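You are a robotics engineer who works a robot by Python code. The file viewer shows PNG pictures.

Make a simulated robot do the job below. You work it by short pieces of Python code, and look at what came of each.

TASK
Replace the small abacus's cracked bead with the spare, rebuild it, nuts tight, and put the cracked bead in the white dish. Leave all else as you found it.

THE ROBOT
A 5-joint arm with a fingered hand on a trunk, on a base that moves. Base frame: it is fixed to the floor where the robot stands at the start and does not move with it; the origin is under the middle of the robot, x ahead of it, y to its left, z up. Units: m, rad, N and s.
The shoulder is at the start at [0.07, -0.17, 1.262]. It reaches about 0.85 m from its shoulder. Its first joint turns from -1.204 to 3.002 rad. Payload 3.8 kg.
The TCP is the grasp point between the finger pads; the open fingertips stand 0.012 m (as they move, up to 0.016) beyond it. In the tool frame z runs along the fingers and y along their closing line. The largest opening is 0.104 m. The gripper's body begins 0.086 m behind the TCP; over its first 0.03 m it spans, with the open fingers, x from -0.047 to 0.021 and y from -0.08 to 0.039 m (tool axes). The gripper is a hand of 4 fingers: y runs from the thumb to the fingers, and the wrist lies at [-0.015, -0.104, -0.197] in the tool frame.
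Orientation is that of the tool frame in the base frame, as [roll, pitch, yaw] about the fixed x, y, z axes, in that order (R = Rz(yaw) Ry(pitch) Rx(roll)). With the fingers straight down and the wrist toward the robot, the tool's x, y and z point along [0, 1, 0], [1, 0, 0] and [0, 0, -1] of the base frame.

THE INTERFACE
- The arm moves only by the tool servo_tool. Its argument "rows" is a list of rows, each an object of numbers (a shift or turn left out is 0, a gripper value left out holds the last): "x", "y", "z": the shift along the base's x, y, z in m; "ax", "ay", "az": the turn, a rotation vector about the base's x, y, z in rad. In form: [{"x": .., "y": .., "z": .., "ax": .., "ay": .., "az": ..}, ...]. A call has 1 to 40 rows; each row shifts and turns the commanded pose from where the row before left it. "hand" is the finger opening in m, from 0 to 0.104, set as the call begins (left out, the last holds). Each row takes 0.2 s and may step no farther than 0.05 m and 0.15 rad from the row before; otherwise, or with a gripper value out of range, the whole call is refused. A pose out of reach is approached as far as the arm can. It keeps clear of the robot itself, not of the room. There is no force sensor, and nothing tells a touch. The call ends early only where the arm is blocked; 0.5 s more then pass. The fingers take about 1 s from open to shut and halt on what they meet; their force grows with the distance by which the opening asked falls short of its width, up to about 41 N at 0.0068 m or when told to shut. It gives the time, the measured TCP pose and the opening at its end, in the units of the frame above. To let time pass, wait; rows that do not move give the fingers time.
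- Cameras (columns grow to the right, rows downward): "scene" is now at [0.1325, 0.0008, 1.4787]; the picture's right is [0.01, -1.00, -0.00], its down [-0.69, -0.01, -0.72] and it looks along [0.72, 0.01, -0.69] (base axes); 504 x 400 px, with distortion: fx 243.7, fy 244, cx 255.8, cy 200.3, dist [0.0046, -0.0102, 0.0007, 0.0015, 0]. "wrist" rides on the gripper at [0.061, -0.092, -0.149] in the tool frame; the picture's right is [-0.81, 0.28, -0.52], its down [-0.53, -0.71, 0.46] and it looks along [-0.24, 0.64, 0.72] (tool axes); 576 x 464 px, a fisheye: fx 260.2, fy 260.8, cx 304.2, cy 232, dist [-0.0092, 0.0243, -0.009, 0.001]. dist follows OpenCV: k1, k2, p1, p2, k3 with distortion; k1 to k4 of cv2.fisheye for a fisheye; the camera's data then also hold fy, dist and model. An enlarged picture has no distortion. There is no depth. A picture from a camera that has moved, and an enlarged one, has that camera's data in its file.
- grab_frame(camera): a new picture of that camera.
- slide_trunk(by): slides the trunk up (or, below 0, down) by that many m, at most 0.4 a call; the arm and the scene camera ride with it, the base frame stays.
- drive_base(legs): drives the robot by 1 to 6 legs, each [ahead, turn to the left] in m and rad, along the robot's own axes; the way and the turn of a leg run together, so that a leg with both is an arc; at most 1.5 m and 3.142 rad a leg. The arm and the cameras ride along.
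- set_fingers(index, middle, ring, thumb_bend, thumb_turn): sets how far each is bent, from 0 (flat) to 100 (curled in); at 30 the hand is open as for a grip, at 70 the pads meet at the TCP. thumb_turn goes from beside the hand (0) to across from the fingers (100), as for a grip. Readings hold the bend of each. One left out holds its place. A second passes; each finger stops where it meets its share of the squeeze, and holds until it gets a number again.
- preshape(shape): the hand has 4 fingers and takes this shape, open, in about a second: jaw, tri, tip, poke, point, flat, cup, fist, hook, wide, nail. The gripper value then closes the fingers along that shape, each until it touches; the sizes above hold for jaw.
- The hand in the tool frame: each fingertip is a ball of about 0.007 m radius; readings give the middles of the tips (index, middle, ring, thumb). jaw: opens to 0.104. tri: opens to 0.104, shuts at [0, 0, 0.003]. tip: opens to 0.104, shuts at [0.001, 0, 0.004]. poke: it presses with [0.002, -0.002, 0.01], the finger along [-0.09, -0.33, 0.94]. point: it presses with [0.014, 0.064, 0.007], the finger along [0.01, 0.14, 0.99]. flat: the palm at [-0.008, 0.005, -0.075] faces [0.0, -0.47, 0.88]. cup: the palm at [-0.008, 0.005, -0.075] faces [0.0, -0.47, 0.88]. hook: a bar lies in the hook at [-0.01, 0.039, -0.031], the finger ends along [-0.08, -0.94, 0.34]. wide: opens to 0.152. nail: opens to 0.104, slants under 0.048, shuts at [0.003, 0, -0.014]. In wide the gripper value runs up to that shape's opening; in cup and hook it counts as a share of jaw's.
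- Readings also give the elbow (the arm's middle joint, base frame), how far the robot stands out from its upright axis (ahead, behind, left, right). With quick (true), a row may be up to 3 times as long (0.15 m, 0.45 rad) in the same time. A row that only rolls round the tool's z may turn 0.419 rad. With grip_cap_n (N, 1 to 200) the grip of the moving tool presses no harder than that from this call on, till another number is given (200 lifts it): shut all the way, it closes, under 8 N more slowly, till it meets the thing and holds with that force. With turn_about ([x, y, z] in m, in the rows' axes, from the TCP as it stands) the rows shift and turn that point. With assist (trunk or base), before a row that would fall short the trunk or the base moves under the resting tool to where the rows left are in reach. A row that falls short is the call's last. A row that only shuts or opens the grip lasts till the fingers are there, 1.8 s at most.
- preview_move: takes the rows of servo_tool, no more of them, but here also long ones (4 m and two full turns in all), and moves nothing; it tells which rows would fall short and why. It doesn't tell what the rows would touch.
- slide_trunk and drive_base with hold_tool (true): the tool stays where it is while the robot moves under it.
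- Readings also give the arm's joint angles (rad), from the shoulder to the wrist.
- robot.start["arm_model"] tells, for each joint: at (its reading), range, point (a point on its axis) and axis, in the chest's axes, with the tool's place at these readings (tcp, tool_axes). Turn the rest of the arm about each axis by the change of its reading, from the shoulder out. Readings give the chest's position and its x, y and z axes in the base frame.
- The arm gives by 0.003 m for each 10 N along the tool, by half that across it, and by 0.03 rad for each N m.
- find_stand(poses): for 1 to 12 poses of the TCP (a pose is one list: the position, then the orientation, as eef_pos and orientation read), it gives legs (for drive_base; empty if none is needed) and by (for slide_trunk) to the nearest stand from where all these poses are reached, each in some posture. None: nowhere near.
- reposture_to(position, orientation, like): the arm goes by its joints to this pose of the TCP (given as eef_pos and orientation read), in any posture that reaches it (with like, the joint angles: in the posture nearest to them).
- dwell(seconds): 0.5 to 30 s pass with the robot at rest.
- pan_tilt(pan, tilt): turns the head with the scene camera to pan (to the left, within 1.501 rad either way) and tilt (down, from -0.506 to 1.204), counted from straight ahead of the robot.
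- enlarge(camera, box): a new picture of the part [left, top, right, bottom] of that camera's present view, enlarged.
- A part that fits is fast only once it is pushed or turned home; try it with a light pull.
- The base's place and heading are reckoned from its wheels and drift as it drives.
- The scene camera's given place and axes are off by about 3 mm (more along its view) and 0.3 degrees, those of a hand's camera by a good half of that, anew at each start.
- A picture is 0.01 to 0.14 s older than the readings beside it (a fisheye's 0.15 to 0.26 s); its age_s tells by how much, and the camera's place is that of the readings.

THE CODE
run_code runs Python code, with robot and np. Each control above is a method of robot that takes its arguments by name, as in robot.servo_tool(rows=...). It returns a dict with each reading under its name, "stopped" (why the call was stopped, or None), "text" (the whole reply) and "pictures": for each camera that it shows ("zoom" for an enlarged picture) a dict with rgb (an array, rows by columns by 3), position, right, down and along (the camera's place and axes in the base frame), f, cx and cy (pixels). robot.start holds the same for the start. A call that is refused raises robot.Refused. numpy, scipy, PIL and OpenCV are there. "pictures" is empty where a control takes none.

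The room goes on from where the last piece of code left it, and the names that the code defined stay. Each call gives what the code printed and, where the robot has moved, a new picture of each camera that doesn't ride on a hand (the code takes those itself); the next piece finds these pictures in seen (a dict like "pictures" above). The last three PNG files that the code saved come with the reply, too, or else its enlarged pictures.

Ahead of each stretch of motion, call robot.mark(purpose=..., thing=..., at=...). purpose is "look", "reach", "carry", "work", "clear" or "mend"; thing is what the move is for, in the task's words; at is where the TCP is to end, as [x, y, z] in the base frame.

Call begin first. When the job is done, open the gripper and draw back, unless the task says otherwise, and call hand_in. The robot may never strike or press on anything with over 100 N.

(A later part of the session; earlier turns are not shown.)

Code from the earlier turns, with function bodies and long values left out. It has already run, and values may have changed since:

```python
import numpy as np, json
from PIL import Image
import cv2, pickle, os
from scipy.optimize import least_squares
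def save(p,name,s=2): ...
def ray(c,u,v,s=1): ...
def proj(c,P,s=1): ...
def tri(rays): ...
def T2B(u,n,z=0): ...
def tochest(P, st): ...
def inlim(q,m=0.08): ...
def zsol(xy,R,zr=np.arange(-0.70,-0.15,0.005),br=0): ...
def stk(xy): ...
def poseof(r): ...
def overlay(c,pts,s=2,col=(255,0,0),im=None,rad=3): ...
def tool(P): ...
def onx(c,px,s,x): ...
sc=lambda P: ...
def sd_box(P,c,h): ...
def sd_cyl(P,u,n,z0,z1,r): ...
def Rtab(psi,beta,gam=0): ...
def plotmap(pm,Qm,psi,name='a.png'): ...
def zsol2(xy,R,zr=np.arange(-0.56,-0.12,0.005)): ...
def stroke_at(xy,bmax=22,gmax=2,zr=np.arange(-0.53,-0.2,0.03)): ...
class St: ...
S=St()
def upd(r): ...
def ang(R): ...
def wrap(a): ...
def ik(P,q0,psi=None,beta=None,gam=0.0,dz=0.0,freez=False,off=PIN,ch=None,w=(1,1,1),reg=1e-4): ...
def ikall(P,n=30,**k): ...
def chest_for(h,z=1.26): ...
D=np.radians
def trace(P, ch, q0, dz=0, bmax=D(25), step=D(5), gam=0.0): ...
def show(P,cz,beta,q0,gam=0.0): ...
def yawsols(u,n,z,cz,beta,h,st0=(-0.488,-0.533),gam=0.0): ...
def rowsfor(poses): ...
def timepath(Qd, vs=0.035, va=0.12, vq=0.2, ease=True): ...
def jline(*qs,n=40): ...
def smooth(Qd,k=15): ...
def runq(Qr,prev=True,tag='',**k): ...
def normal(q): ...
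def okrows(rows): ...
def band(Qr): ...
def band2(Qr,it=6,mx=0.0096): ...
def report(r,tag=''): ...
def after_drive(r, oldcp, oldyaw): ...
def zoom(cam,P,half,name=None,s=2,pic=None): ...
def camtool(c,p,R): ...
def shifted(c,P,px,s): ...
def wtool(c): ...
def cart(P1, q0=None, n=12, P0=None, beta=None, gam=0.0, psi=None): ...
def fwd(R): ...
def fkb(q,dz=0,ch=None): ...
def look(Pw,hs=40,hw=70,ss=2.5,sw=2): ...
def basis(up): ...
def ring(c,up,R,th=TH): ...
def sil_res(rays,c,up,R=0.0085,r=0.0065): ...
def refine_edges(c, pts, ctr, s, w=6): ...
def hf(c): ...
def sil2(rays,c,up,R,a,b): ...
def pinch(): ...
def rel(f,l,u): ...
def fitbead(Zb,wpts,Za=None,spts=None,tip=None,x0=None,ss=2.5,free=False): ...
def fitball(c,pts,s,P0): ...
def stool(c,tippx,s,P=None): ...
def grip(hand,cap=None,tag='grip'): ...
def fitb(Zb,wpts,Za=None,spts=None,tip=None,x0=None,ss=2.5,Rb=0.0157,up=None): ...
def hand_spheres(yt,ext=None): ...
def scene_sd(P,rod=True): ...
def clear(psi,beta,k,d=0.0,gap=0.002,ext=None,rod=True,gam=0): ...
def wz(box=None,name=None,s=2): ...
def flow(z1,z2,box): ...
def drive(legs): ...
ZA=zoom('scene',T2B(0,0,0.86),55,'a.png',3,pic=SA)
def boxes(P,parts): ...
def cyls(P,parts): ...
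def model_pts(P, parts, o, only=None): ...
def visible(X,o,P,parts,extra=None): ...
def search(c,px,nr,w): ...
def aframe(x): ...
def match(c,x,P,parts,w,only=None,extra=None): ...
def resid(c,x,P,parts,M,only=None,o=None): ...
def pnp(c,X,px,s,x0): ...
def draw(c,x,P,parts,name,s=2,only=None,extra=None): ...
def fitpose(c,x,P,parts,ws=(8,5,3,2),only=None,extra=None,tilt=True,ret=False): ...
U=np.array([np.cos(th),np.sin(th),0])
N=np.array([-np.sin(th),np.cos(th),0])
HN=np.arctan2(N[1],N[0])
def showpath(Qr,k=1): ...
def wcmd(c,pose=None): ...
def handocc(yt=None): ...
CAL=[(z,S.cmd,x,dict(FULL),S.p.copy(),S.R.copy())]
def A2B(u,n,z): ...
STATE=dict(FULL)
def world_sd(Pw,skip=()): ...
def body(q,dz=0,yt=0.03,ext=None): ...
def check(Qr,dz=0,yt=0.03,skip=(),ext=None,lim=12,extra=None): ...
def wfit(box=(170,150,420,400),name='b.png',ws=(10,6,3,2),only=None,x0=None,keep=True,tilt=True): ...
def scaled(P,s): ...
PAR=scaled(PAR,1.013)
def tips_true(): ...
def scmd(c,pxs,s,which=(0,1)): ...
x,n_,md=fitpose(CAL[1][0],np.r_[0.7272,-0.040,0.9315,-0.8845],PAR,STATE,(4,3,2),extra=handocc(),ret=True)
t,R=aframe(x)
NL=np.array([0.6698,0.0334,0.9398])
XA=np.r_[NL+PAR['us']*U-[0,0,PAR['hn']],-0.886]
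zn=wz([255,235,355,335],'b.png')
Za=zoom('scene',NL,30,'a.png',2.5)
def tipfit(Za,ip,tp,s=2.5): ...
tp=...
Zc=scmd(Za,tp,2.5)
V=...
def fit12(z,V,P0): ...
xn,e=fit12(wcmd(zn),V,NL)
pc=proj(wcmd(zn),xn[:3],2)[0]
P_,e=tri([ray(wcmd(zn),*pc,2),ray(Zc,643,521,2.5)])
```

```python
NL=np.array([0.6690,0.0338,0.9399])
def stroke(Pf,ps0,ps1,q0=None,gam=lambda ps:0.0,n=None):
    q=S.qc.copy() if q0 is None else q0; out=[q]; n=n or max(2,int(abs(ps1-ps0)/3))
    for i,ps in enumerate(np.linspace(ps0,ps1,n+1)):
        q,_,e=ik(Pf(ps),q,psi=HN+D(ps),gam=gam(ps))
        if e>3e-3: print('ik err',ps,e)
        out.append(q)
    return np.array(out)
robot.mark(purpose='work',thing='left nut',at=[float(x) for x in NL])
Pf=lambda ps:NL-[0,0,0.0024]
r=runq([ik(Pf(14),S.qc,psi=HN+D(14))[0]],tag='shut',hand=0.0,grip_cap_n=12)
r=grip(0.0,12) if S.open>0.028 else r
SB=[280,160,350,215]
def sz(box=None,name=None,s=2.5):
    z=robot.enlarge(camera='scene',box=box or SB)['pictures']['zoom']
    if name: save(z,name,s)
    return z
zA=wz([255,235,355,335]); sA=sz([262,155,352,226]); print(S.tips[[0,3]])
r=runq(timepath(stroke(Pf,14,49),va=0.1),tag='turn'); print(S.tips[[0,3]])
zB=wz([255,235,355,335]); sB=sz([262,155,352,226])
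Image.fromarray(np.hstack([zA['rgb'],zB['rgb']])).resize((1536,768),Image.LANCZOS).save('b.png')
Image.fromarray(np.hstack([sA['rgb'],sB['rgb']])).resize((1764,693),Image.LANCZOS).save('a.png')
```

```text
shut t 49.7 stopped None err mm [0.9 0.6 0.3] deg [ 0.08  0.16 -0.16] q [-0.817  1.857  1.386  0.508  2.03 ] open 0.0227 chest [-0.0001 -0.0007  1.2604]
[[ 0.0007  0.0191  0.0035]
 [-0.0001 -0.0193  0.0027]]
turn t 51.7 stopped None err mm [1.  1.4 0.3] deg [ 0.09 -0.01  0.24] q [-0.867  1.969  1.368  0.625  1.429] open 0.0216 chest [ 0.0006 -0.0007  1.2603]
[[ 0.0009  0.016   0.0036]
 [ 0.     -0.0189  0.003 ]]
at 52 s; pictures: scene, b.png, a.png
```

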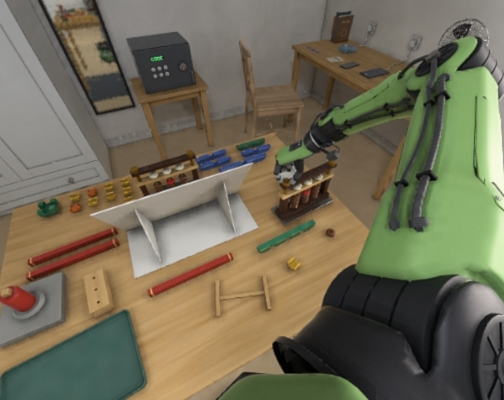

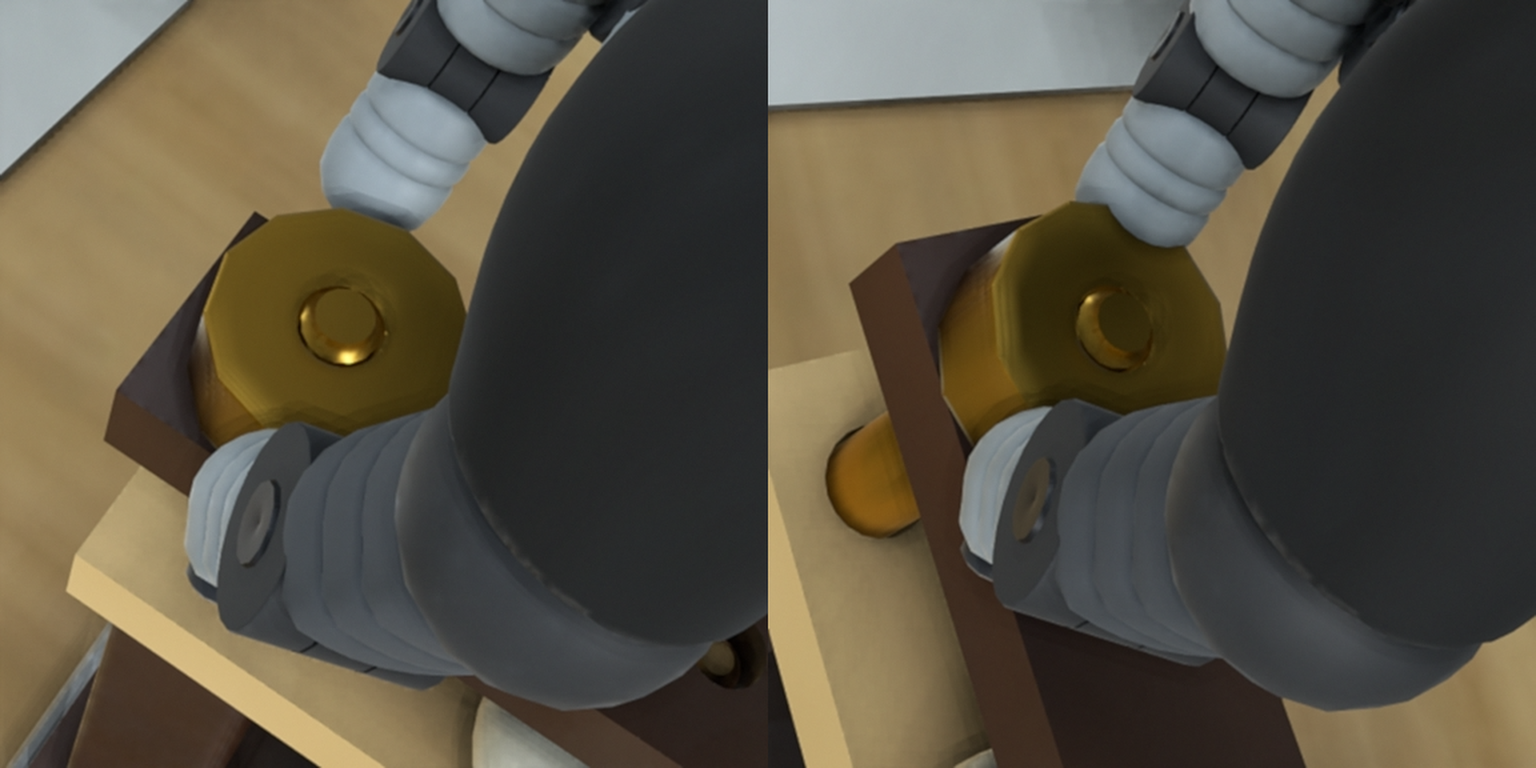

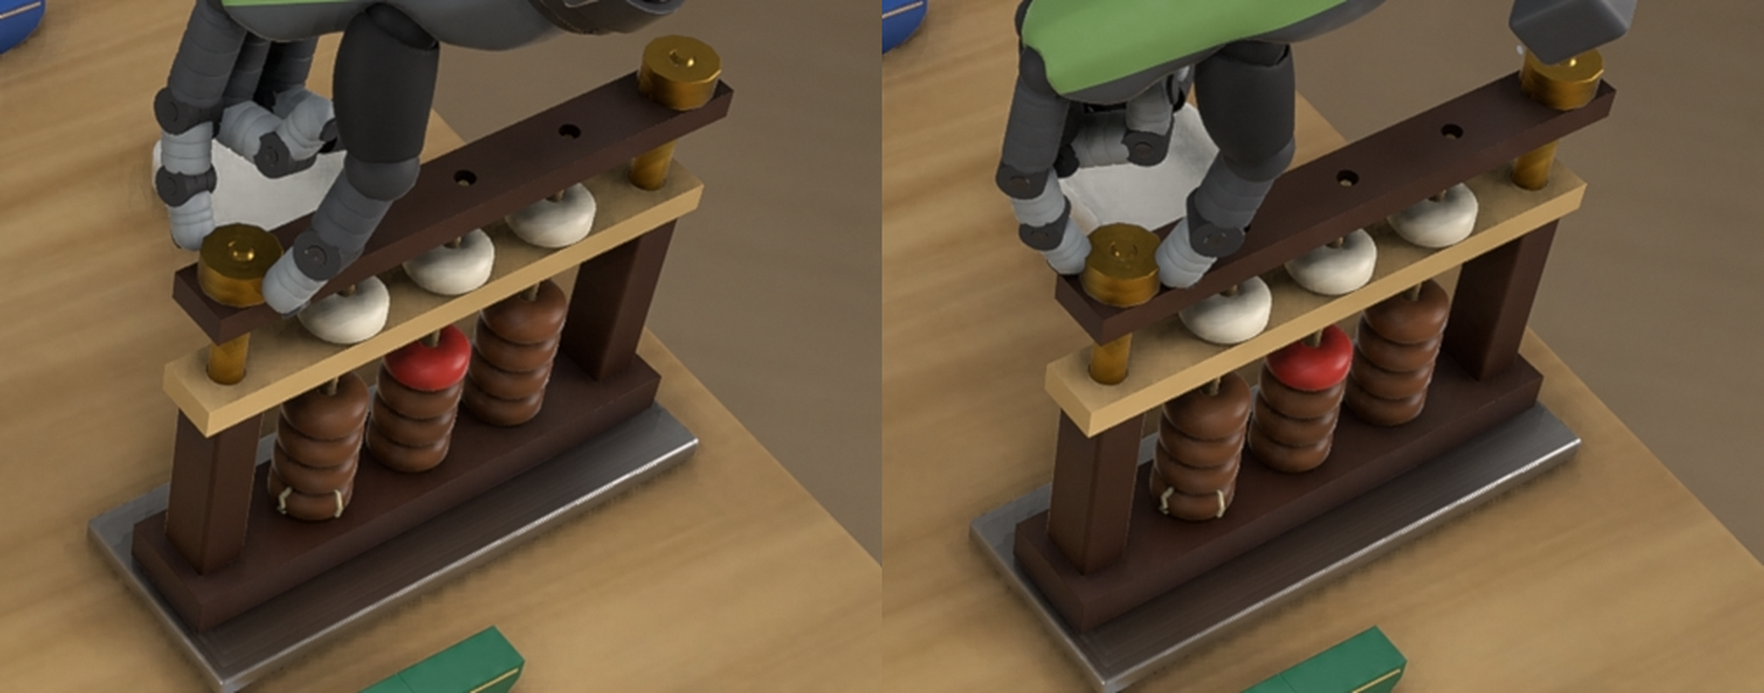

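```python
def rect(z,Pc,half=0.02,n=400):
    g=np.linspace(-half,half,n); uu,nn=np.meshgrid(g,g[::-1]); P=Pc+uu.reshape(-1,1)*U+nn.reshape(-1,1)*N
    px=proj(z,P).astype(np.float32); return cv2.remap(z['rgb'],px[:,0].reshape(n,n),px[:,1].reshape(n,n),cv2.INTER_CUBIC)
poseA=fkb(ik(Pf(14),np.array([-0.817,1.857,1.386,0.508,2.03]),psi=HN+D(14))[0])
ims=[rect(wcmd(zA,poseA),NL,n=600),rect(wcmd(zB),NL,n=600)]
for im in ims:
    for a in np.arange(0,360,30): cv2.line(im,(int(300+230*np.cos(D(a))),int(300-230*np.sin(D(a)))),(int(300+260*np.cos(D(a))),int(300-260*np.sin(D(a)))),(255,0,0),1)
Image.fromarray(np.hstack(ims)).save('a.png')
```

```text
at 52 s; pictures: a.png
```

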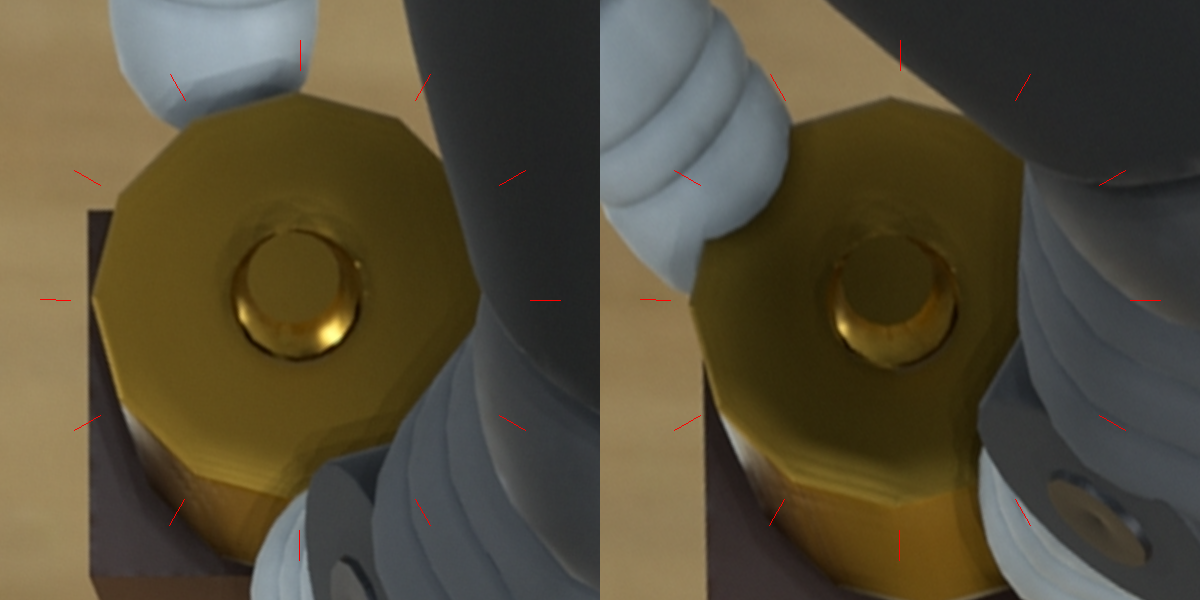

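```python
r=runq(timepath(stroke(Pf,49,64),va=0.1),tag='turn'); print(S.tips[[0,3]])
zC=wz([255,235,355,335]); sC=zoom('scene',NL,30,'b.png',2.5)
def marks(im):
    n=im.shape[0]/2
    for a in np.arange(0,360,30): cv2.line(im,(int(n+0.77*n*np.cos(D(a))),int(n-0.77*n*np.sin(D(a)))),(int(n+0.87*n*np.cos(D(a))),int(n-0.87*n*np.sin(D(a)))),(255,0,0),1)
    return im
Image.fromarray(np.hstack([marks(rect(wcmd(zC),NL,n=576)),zC['rgb']])).save('a.png')
```

```text
turn t 52.9 stopped None err mm [0.2 1.5 0. ] deg [ 0.04  0.22 -0.01] q [-0.862  1.965  1.372  0.672  1.143] open 0.022 chest [ 0.0005 -0.0009  1.2603]
[[ 0.0009  0.016   0.0036]
 [ 0.     -0.0189  0.003 ]]
at 53 s; pictures: scene, b.png, a.png
```

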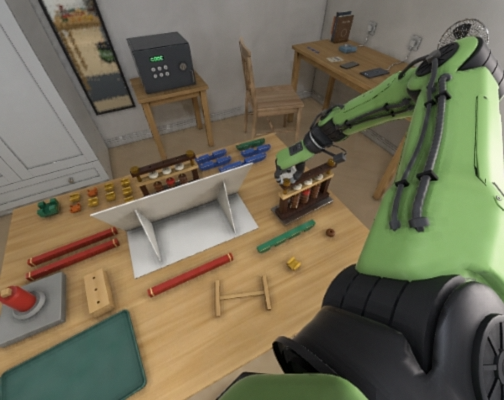

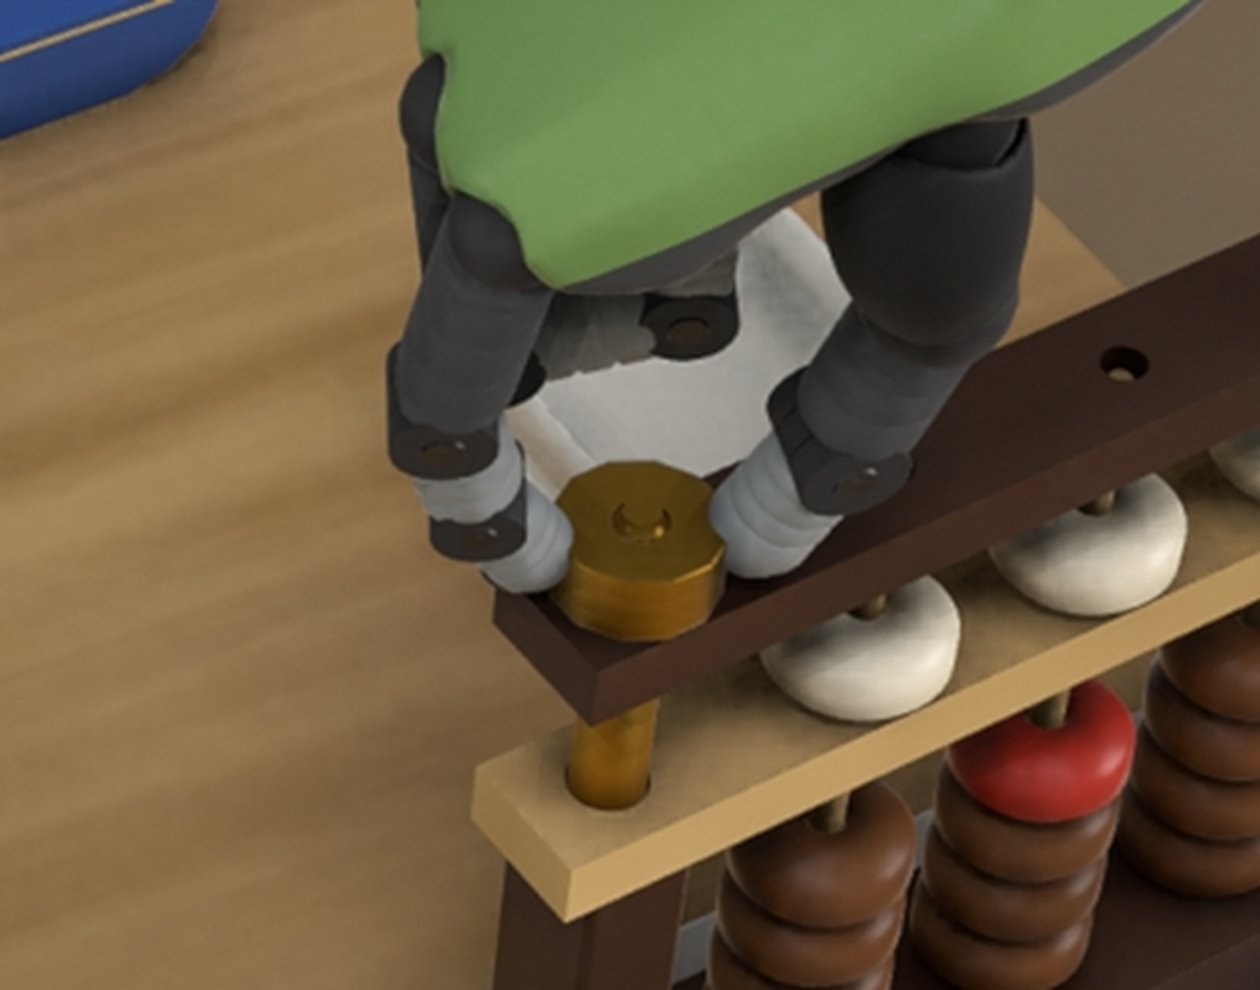

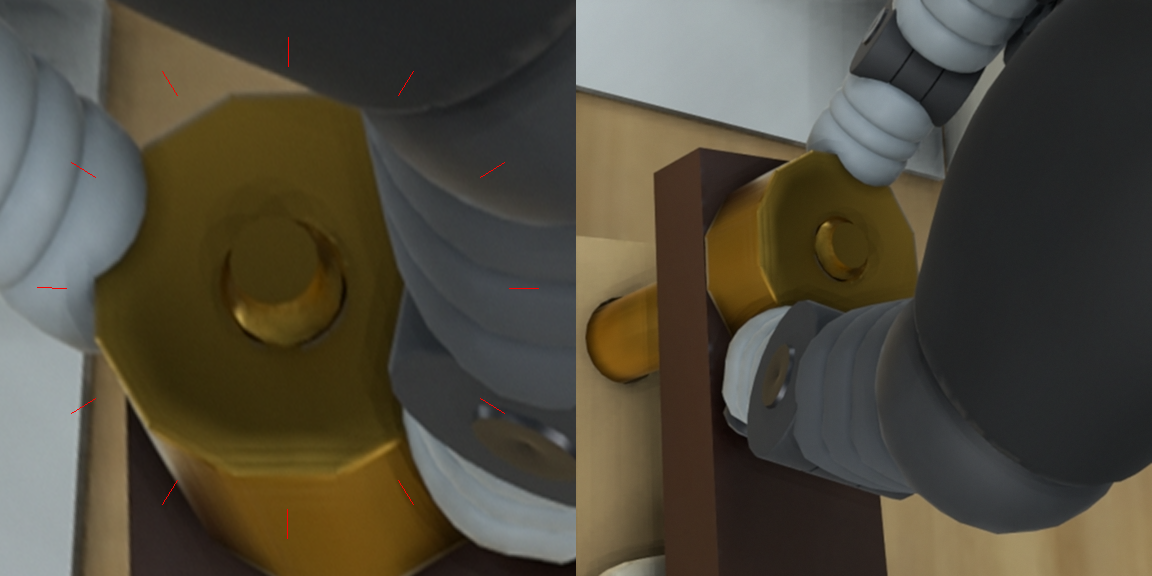

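```python
TURN={'L':46.0}
r=runq(timepath(stroke(Pf,64,84),va=0.11),tag='turn'); TURN['L']+=20; print(np.degrees(ang(S.cmd[1])))
def cycle(key,Pf,a,b,cap=8,opn=0.035,rise=0.0,gam=lambda ps:0.0,quiet=True):
    # open, roll back to a, pinch, turn to b
    cur=np.degrees(wrap(ang(S.cmd[1])[0]-HN))
    Qr=timepath(stroke(Pf,cur,a,gam=gam),va=0.135,vq=0.2)
    runq([S.qc]+Qr,tag='back',hand=opn)
    Qr=timepath(stroke(lambda ps:Pf(ps)+[0,0,rise*(ps-a)/(b-a)],a,b,gam=gam),va=0.125,vq=0.2)
    runq([S.qc]+Qr,tag='turn',hand=0.0,grip_cap_n=cap); TURN[key]+=b-a
cycle('L',Pf,6,84); print(S.tips[[0,3]].tolist())
cycle('L',Pf,6,84); print(S.tips[[0,3]].tolist())
print(TURN)
zC=wz([255,235,355,335]); sC=zoom('scene',NL,30,'b.png',2.5)
Image.fromarray(np.hstack([marks(rect(wcmd(zC),NL,n=576)),zC['rgb']])).save('a.png')
```

```text
turn t 54.3 stopped None err mm [ 1.1  1.6 -0.3] deg [ 0.24 -0.12 -0.09] q [-0.82   1.888  1.395  0.721  0.67 ] open 0.0221 chest [ 0.0007 -0.0013  1.2617]
[123.1213 -22.5136   0.    ]
back t 58.5 stopped None err mm [0.9 1.  0.6] deg [-0.19  0.15  0.21] q [-0.789  1.801  1.396  0.483  2.147] open 0.0359 chest [ 0.0018 -0.0004  1.2616]
turn t 62.7 stopped None err mm [1.9 1.2 1.4] deg [-0.02 -0.02 -0.04] q [-0.824  1.888  1.396  0.716  0.67 ] open 0.0226 chest [0.0009 0.0005 1.2634]
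[[0.0002, 0.0174, 0.0028], [-0.0001, -0.0183, 0.0028]]
back t 66.9 stopped None err mm [ 1.9  1.5 -0.2] deg [-0.11  0.08  0.04] q [-0.789  1.801  1.396  0.48   2.149] open 0.0333 chest [ 0.0001 -0.0003  1.2623]
turn t 70.9 stopped None err mm [-0.7  2.5 -0.1] deg [0.13 0.15 0.11] q [-0.822  1.894  1.391  0.726  0.675] open 0.0201 chest [ 0.0003 -0.0011  1.2607]
[[0.0004, 0.0152, 0.0044], [0.0005, -0.0187, 0.0029]]
{'L': 222.0}
at 71 s; pictures: scene, b.png, a.png
```

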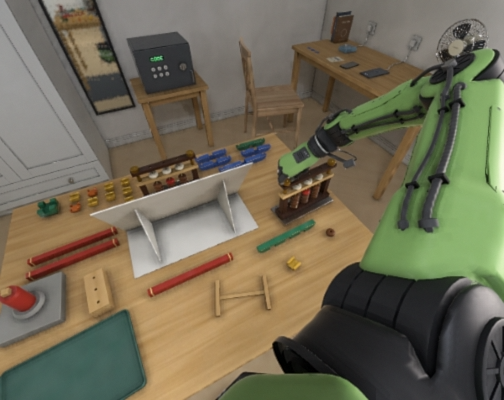

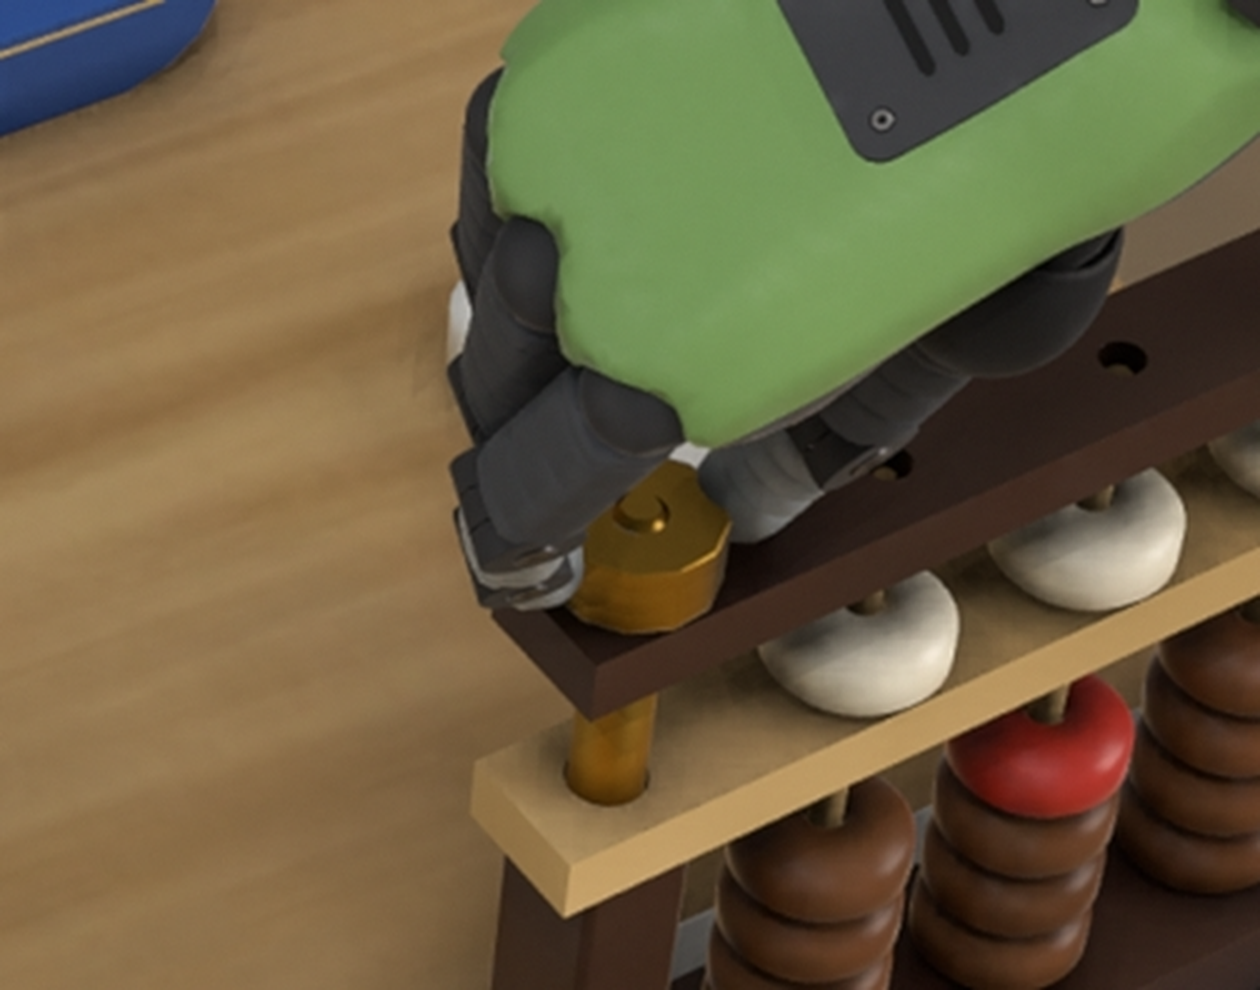

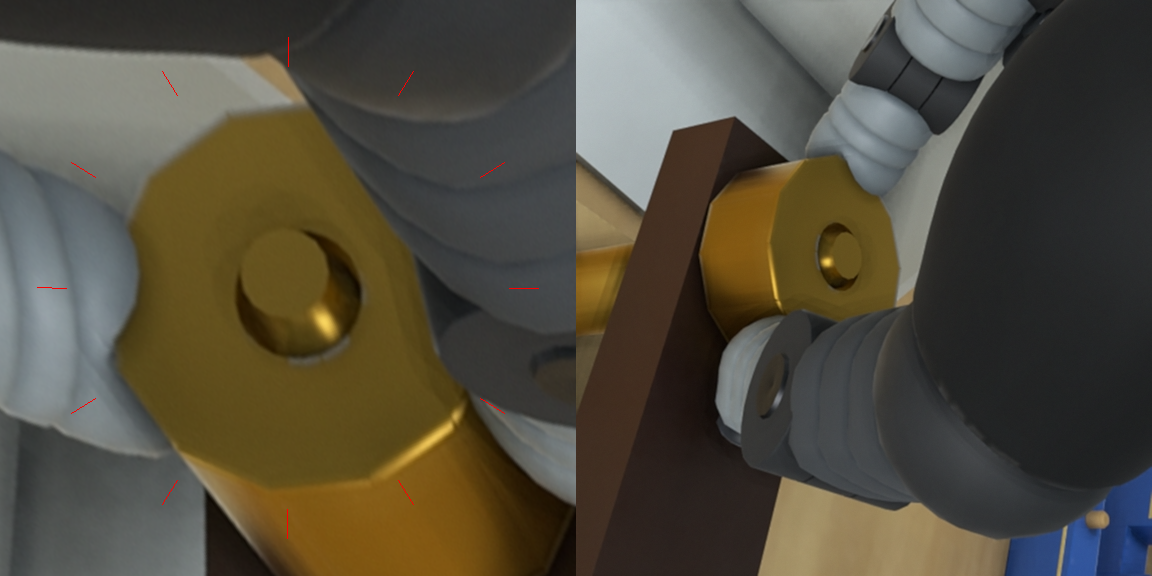

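```python
def back(Pf,a,opn=0.035,gam=lambda ps:0.0):
    cur=np.degrees(wrap(ang(S.cmd[1])[0]-HN)); runq([S.qc]+timepath(stroke(Pf,cur,a,gam=gam),va=0.14,vq=0.22),tag='back',hand=opn)
def turn(key,Pf,a,b,cap=8,rise=0.0,gam=lambda ps:0.0):
    runq([S.qc]+timepath(stroke(lambda ps:Pf(ps)+[0,0,rise*(ps-a)/(b-a)],a,b,gam=gam),va=0.135,vq=0.22),tag='turn',hand=0.0,grip_cap_n=cap); TURN[key]+=b-a
XS=np.r_[0.7235,-0.0413,0.9290,-0.8906,0,0]
def occ_scene():
    o=handocc().copy(); o[:,3]+=0.004; return o
def nutz(side,z0=0.0,Z=None,name=None):
    global XS
    sg=-1 if side=='L' else 1
    if Z is None: Z=zoom('scene',A2B(sg*0.06,0,-0.02),40)
    st={k:v for k,v in STATE.items()}
    oc=occ_scene()
    x=fitpose(Z,XS,PAR,st,(6,3,2),only=('top','mid','studL','studR','postL','postR'),extra=oc,tilt=False); XS=np.r_[x,0,0]
    t,R=aframe(x); a=np.linspace(0,2*np.pi,60,endpoint=False); zc=z0
    o=R.T@(Z['position']-t); va=np.arctan2(o[1],o[0]-sg*PAR['us'])
    near=np.cos(a-va)>0.5; far=np.cos(a-va)<-0.5
    for w in (3,2,1.5):
        def pts(z): 
            X=np.c_[sg*PAR['us']+PAR['rn']*np.cos(a),PAR['rn']*np.sin(a),0*a+z]; return np.r_[X[far]+[0,0,PAR['hn']],X[near]+[0,0,PAR['hn']],X[near]]@R.T+t
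        Pw=pts(zc); px=proj(Z,Pw); nr=proj(Z,Pw+[0,0,0.001])-px; sc=np.linalg.norm(nr,axis=1); nr/=sc[:,None]
        m,ok=search(Z,px,nr,w); dz=((m-px)*nr).sum(1)/sc; nf=far.sum(); nn=near.sum()
        g=[np.median(dz[i][ok[i]]) if ok[i].any() else np.nan for i in (slice(0,nf),slice(nf,nf+nn),slice(nf+nn,None))]
        zc+=np.nanmean([g[0],g[2]])/1000
    if name:
        im=overlay(Z,pts(zc),2.5,(0,255,0),rad=1); Image.fromarray(im).save(name)
    return zc,np.round(g,2)
back(Pf,6)
print(nutz('L',0,ZA),XS); print(nutz('L',0.0008,name='a.png'),XS)
```

```text
back t 74.9 stopped None err mm [1.4 0.6 0. ] deg [-0.02  0.31  0.15] q [-0.789  1.806  1.393  0.487  2.15 ] open 0.035 chest [ 0.0008 -0.0007  1.261 ]
(np.float64(0.0002369270172236832), array([0.  , 0.35, 0.  ])) [ 0.7254 -0.0422  0.9272 -0.8918  0.      0.    ]
(np.float64(0.0007082991009117936), array([ 0.17,  0.34, -0.17])) [ 0.7249 -0.0422  0.9278 -0.892   0.      0.    ]
at 75 s; pictures: scene, a.png
```

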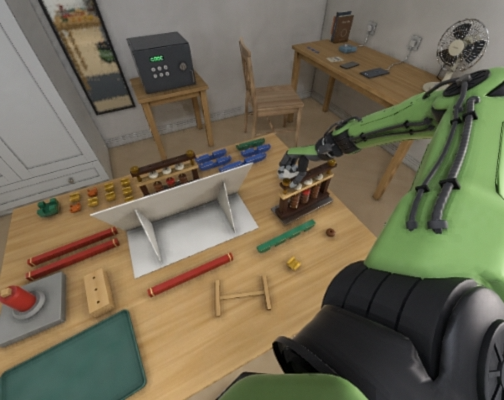

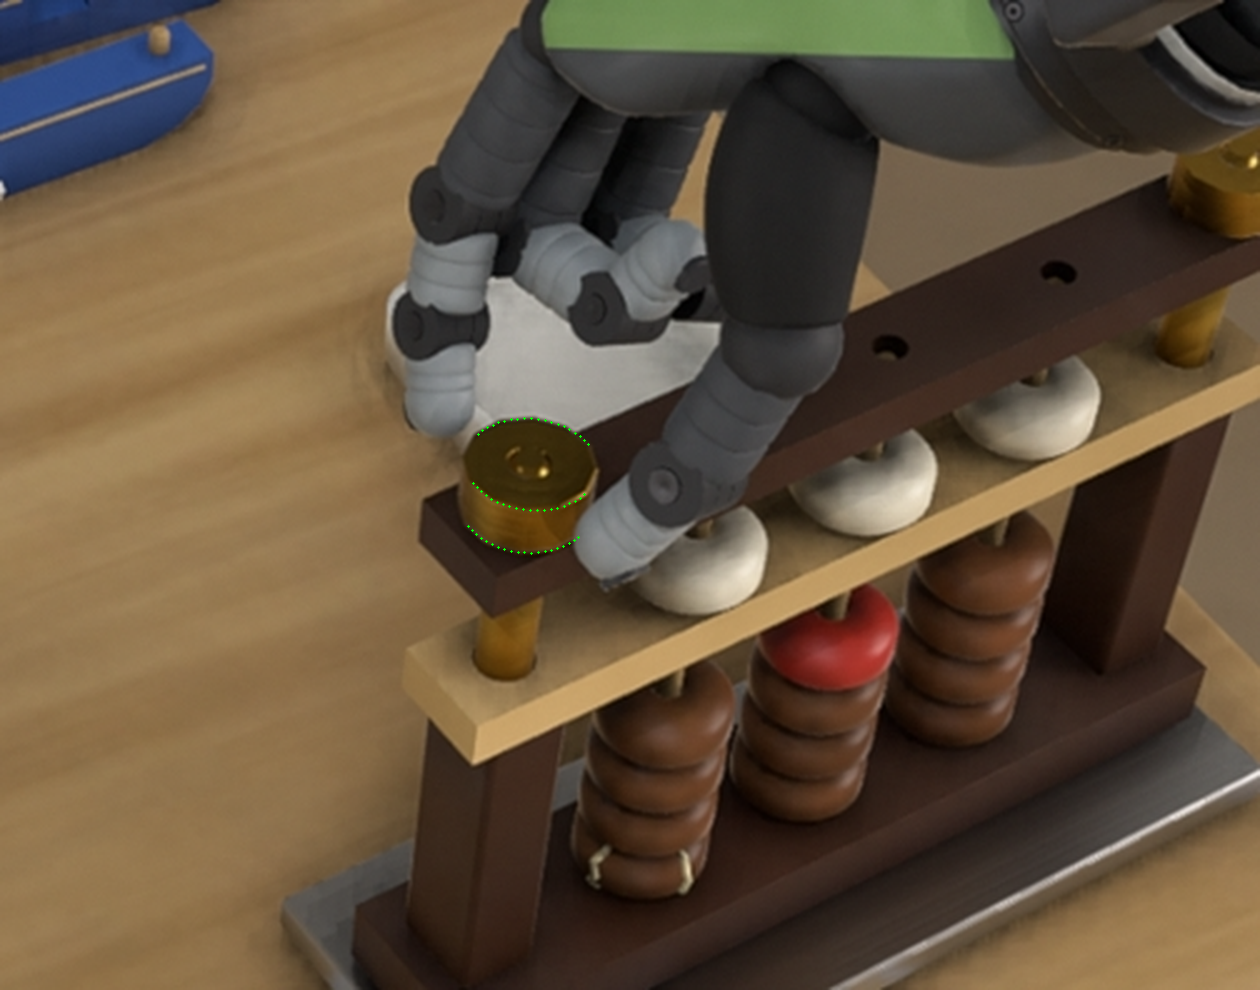

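```python
import io,contextlib
def quiet(f,*a,**k):
    b=io.StringIO()
    with contextlib.redirect_stdout(b): out=f(*a,**k)
    t=b.getvalue()
    if '!!' in t or 'err ' in t.replace('err mm','') or 'PREVIEW' in t: print(t)
    return out
RISE={'L':0.0006}
PfL=lambda ps:NL+[0,0,RISE['L']-0.0030]
turn('L',PfL,6,84,rise=0.0003); RISE['L']+=0.00025
back(PfL,6); print(TURN,nutz('L',RISE['L']))
turn('L',PfL,6,84,rise=0.0003); RISE['L']+=0.00025
zA=wz([255,235,355,335])
r=runq([ik(pinch()+[0,0,0.0022],S.qc,psi=HN+D(84))[0]],tag='pull')
zB=wz([255,235,355,335])
Image.fromarray(np.hstack([zA['rgb'],zB['rgb']])).resize((1536,768),Image.LANCZOS).save('b.png'); print(TURN)
```

```text
turn t 79.0 stopped None err mm [0.  2.5 0.4] deg [-0.08 -0.03 -0.06] q [-0.824  1.894  1.393  0.724  0.675] open 0.0199 chest [ 0.0019 -0.0002  1.262 ]
back t 83.2 stopped None err mm [0.3 3.1 0.6] deg [-0.16  0.18 -0.08] q [-0.789  1.805  1.4    0.476  2.152] open 0.0347 chest [ 0.0019 -0.0001  1.2619]
{'L': 300.0} (np.float64(0.0010196971771104073), array([ 0.09,  0.34, -0.09]))
turn t 86.9 stopped None err mm [-0.5  2.7  0.1] deg [ 0.18  0.07 -0.18] q [-0.822  1.892  1.391  0.726  0.679] open 0.0202 chest [ 0.002  -0.0003  1.2618]
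pull t 87.6 stopped None err mm [1.  0.6 0. ] deg [-0.11  0.1  -0.15] q [-0.831  1.908  1.382  0.738  0.7  ] open 0.02 chest [ 0.0024 -0.0004  1.2617]
{'L': 378.0}
at 88 s; pictures: scene, b.png
```

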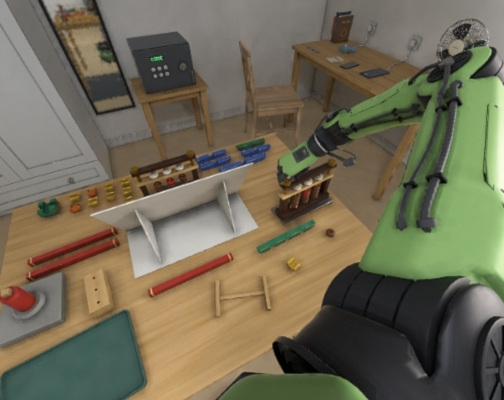

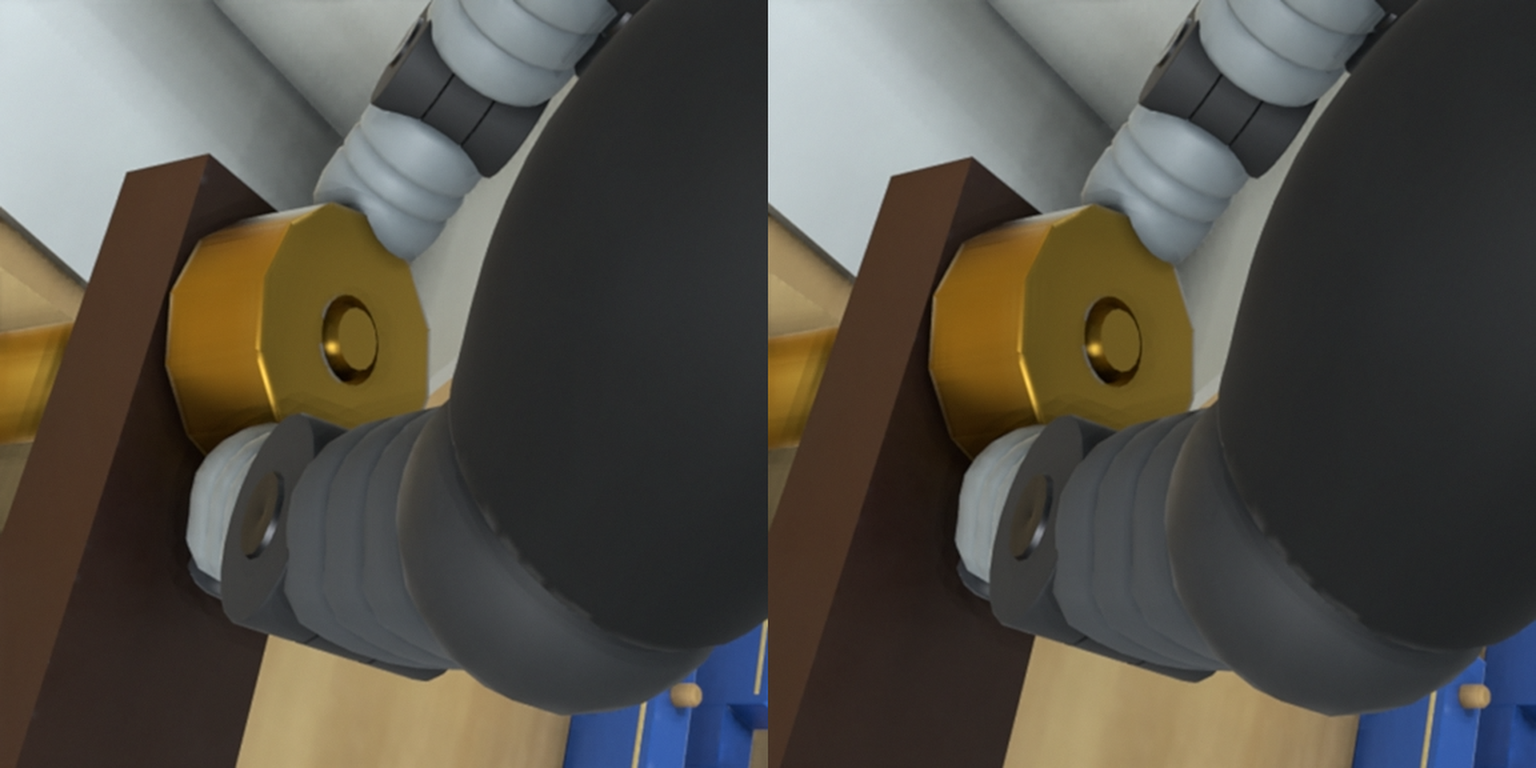

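```python
HIST={'L':[]}
def unscrew(key,Pf,a,b,n,gam=lambda ps:0.0):
    for i in range(n):
        quiet(back,Pf,a,gam=gam); z,g=nutz(key,RISE[key]+0.0002); HIST[key].append((TURN[key],z)); print(TURN[key],round(z*1000,2),g,XS[:4].round(4),S.r['time'])
        RISE[key]=max(RISE[key],z-0.0002) if abs(z-RISE[key])<0.0015 else RISE[key]
        if len(HIST[key])>=3 and HIST[key][-1][1]-HIST[key][-3][1]<0.0002: print('plateau'); return
        quiet(turn,key,Pf,a,b,rise=0.0003,gam=gam); RISE[key]+=0.00028
RISE['L']=0.0011
unscrew('L',PfL,2,89,4)
zB=wz([255,235,355,335],'b.png',1.5)
```

```text
378.0 1.12 [ 0.    0.34 -0.18] [ 0.725  -0.0423  0.9277 -0.8922] 91.9
465.0 1.4 [ 0.17  0.34 -0.17] [ 0.725  -0.0423  0.9276 -0.8921] 100.9
552.0 1.6 [ 0.    0.34 -0.17] [ 0.7249 -0.0423  0.9277 -0.8921] 109.7
639.0 2.0 [ 0.17  0.34 -0.17] [ 0.725  -0.0423  0.9277 -0.8921] 118.8
at 123 s; pictures: scene, b.png
```

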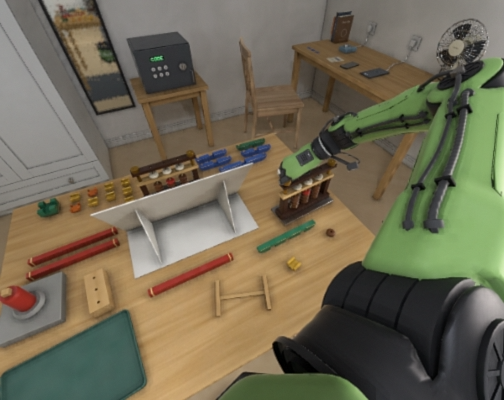

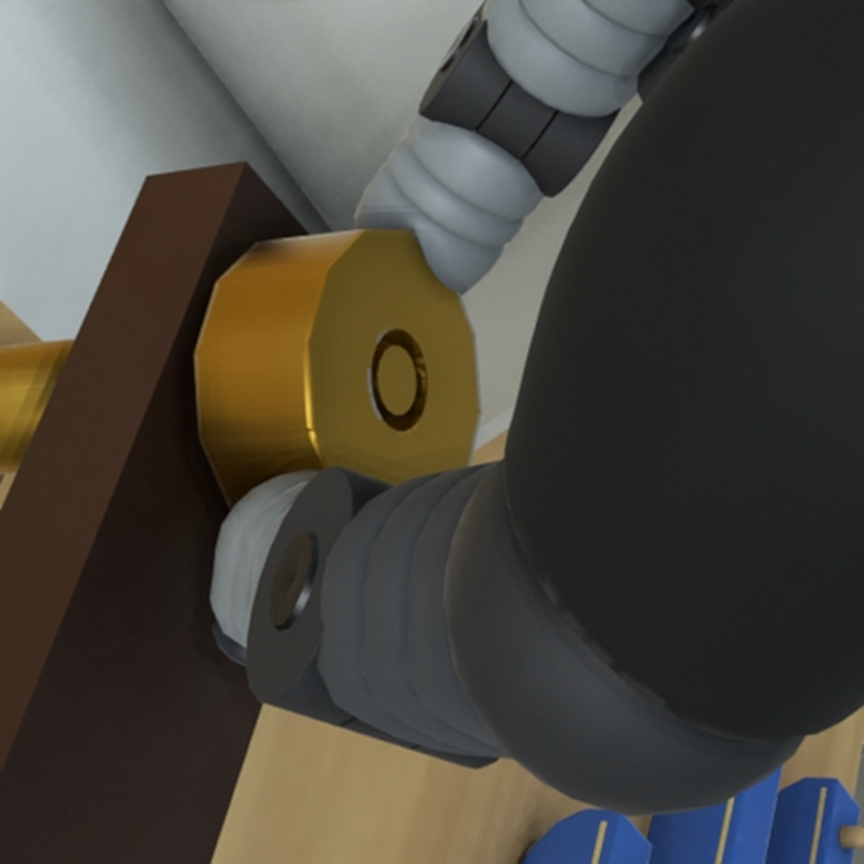

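```python
unscrew('L',PfL,2,89,6)
zB=wz([255,235,355,335],'b.png',1.5)
```

```text
726.0 2.37 [ 0.17  0.34 -0.09] [ 0.7251 -0.0423  0.9276 -0.892 ] 127.5
813.0 2.61 [ 0.    0.34 -0.17] [ 0.7248 -0.0423  0.9279 -0.8923] 136.1
900.0 2.93 [ 0.17  0.34 -0.17] [ 0.725  -0.0423  0.9277 -0.8922] 144.7
987.0 3.17 [0.17 0.26 0.  ] [ 0.7249 -0.0423  0.9278 -0.8921] 153.5
1074.0 3.49 [ 0.17  0.17 -0.17] [ 0.725  -0.0423  0.9276 -0.892 ] 162.5
1161.0 3.77 [ 0.17  0.34 -0.17] [ 0.7248 -0.0423  0.9279 -0.892 ] 171.3
at 175 s; pictures: scene, b.png
```

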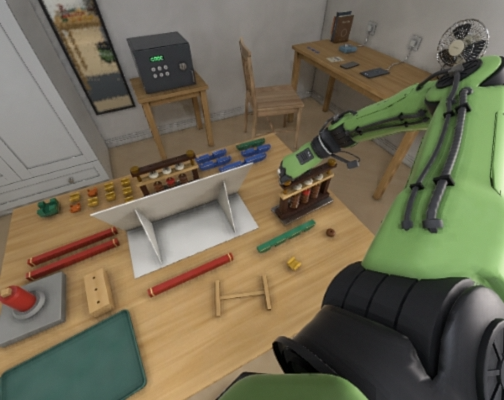

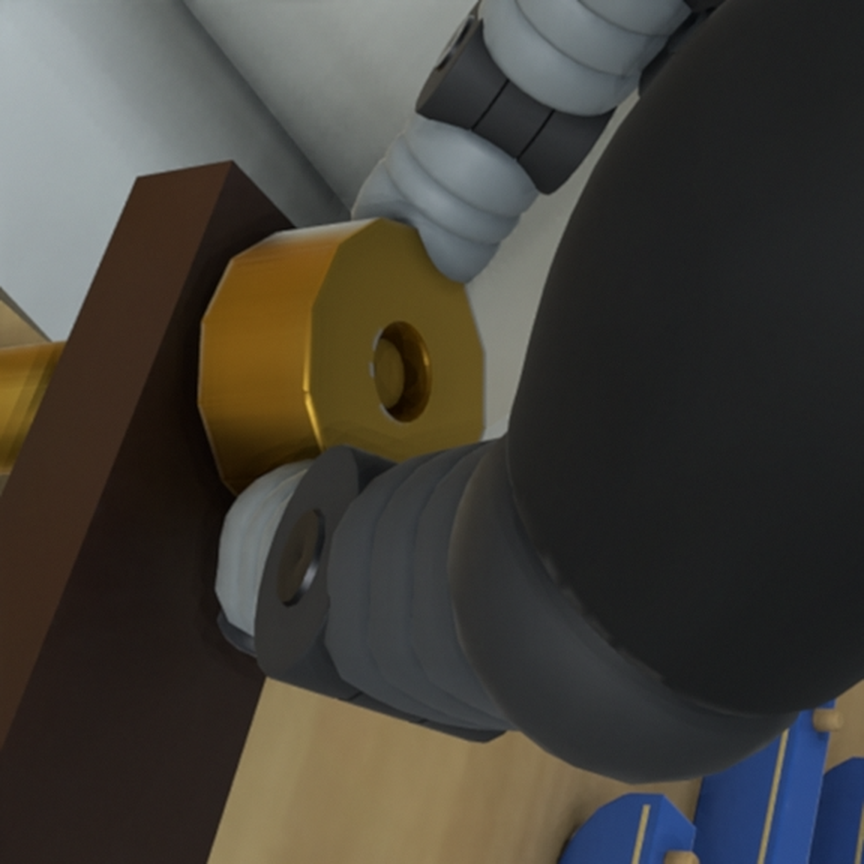

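```python
unscrew('L',PfL,2,89,4)
zB=wz([255,235,355,335],'b.png',1.5)
```

```text
1248.0 3.97 [ 0.    0.34 -0.17] [ 0.7249 -0.0423  0.9277 -0.8918] 179.8
1335.0 4.37 [ 0.17  0.08 -0.17] [ 0.7249 -0.0423  0.9279 -0.892 ] 188.3
1422.0 4.57 [ 0.17  0.34 -0.17] [ 0.7249 -0.0423  0.9278 -0.8917] 196.3
1509.0 4.76 [ 0.17  0.34 -0.17] [ 0.7249 -0.0423  0.9277 -0.8916] 204.4
at 208 s; pictures: scene, b.png
```

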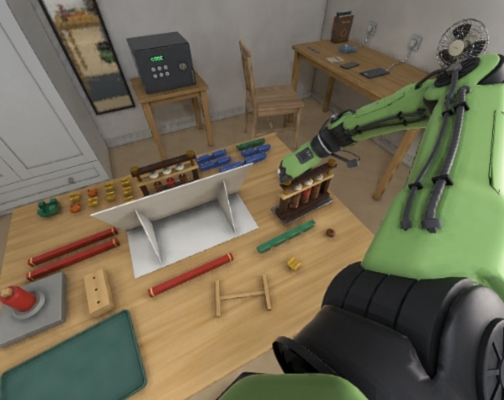

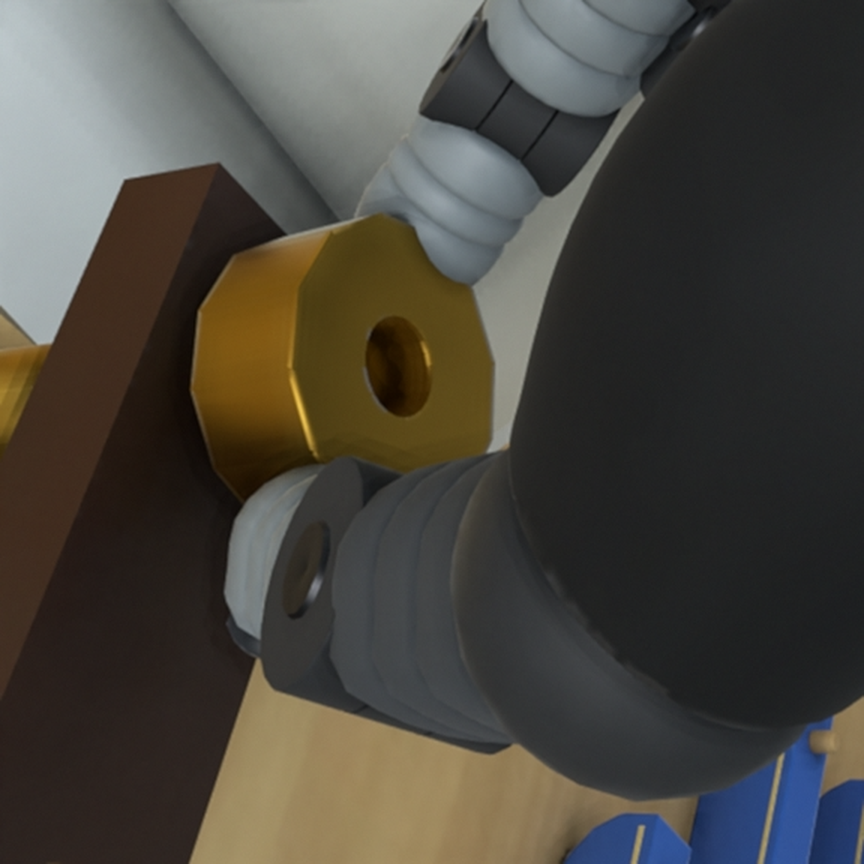

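```python
zA=zB
r=runq([ik(pinch()+[0,0,0.003],S.qc,psi=HN+D(89))[0]],tag='pull')
zB=wz([255,235,355,335])
Image.fromarray(np.hstack([zA['rgb'],zB['rgb']])).resize((1536,768),Image.LANCZOS).save('b.png'); print(TURN)
Za=zoom('scene',NL,30,'a.png',2)
```

```text
pull t 208.9 stopped None err mm [ 1.6 -1.1  0.5] deg [0.37 0.09 0.23] q [-0.817  1.887  1.36   0.801  0.586] open 0.0204 chest [0.0016 0.0009 1.2621]
{'L': 1596.0}
at 209 s; pictures: scene, b.png, a.png
```

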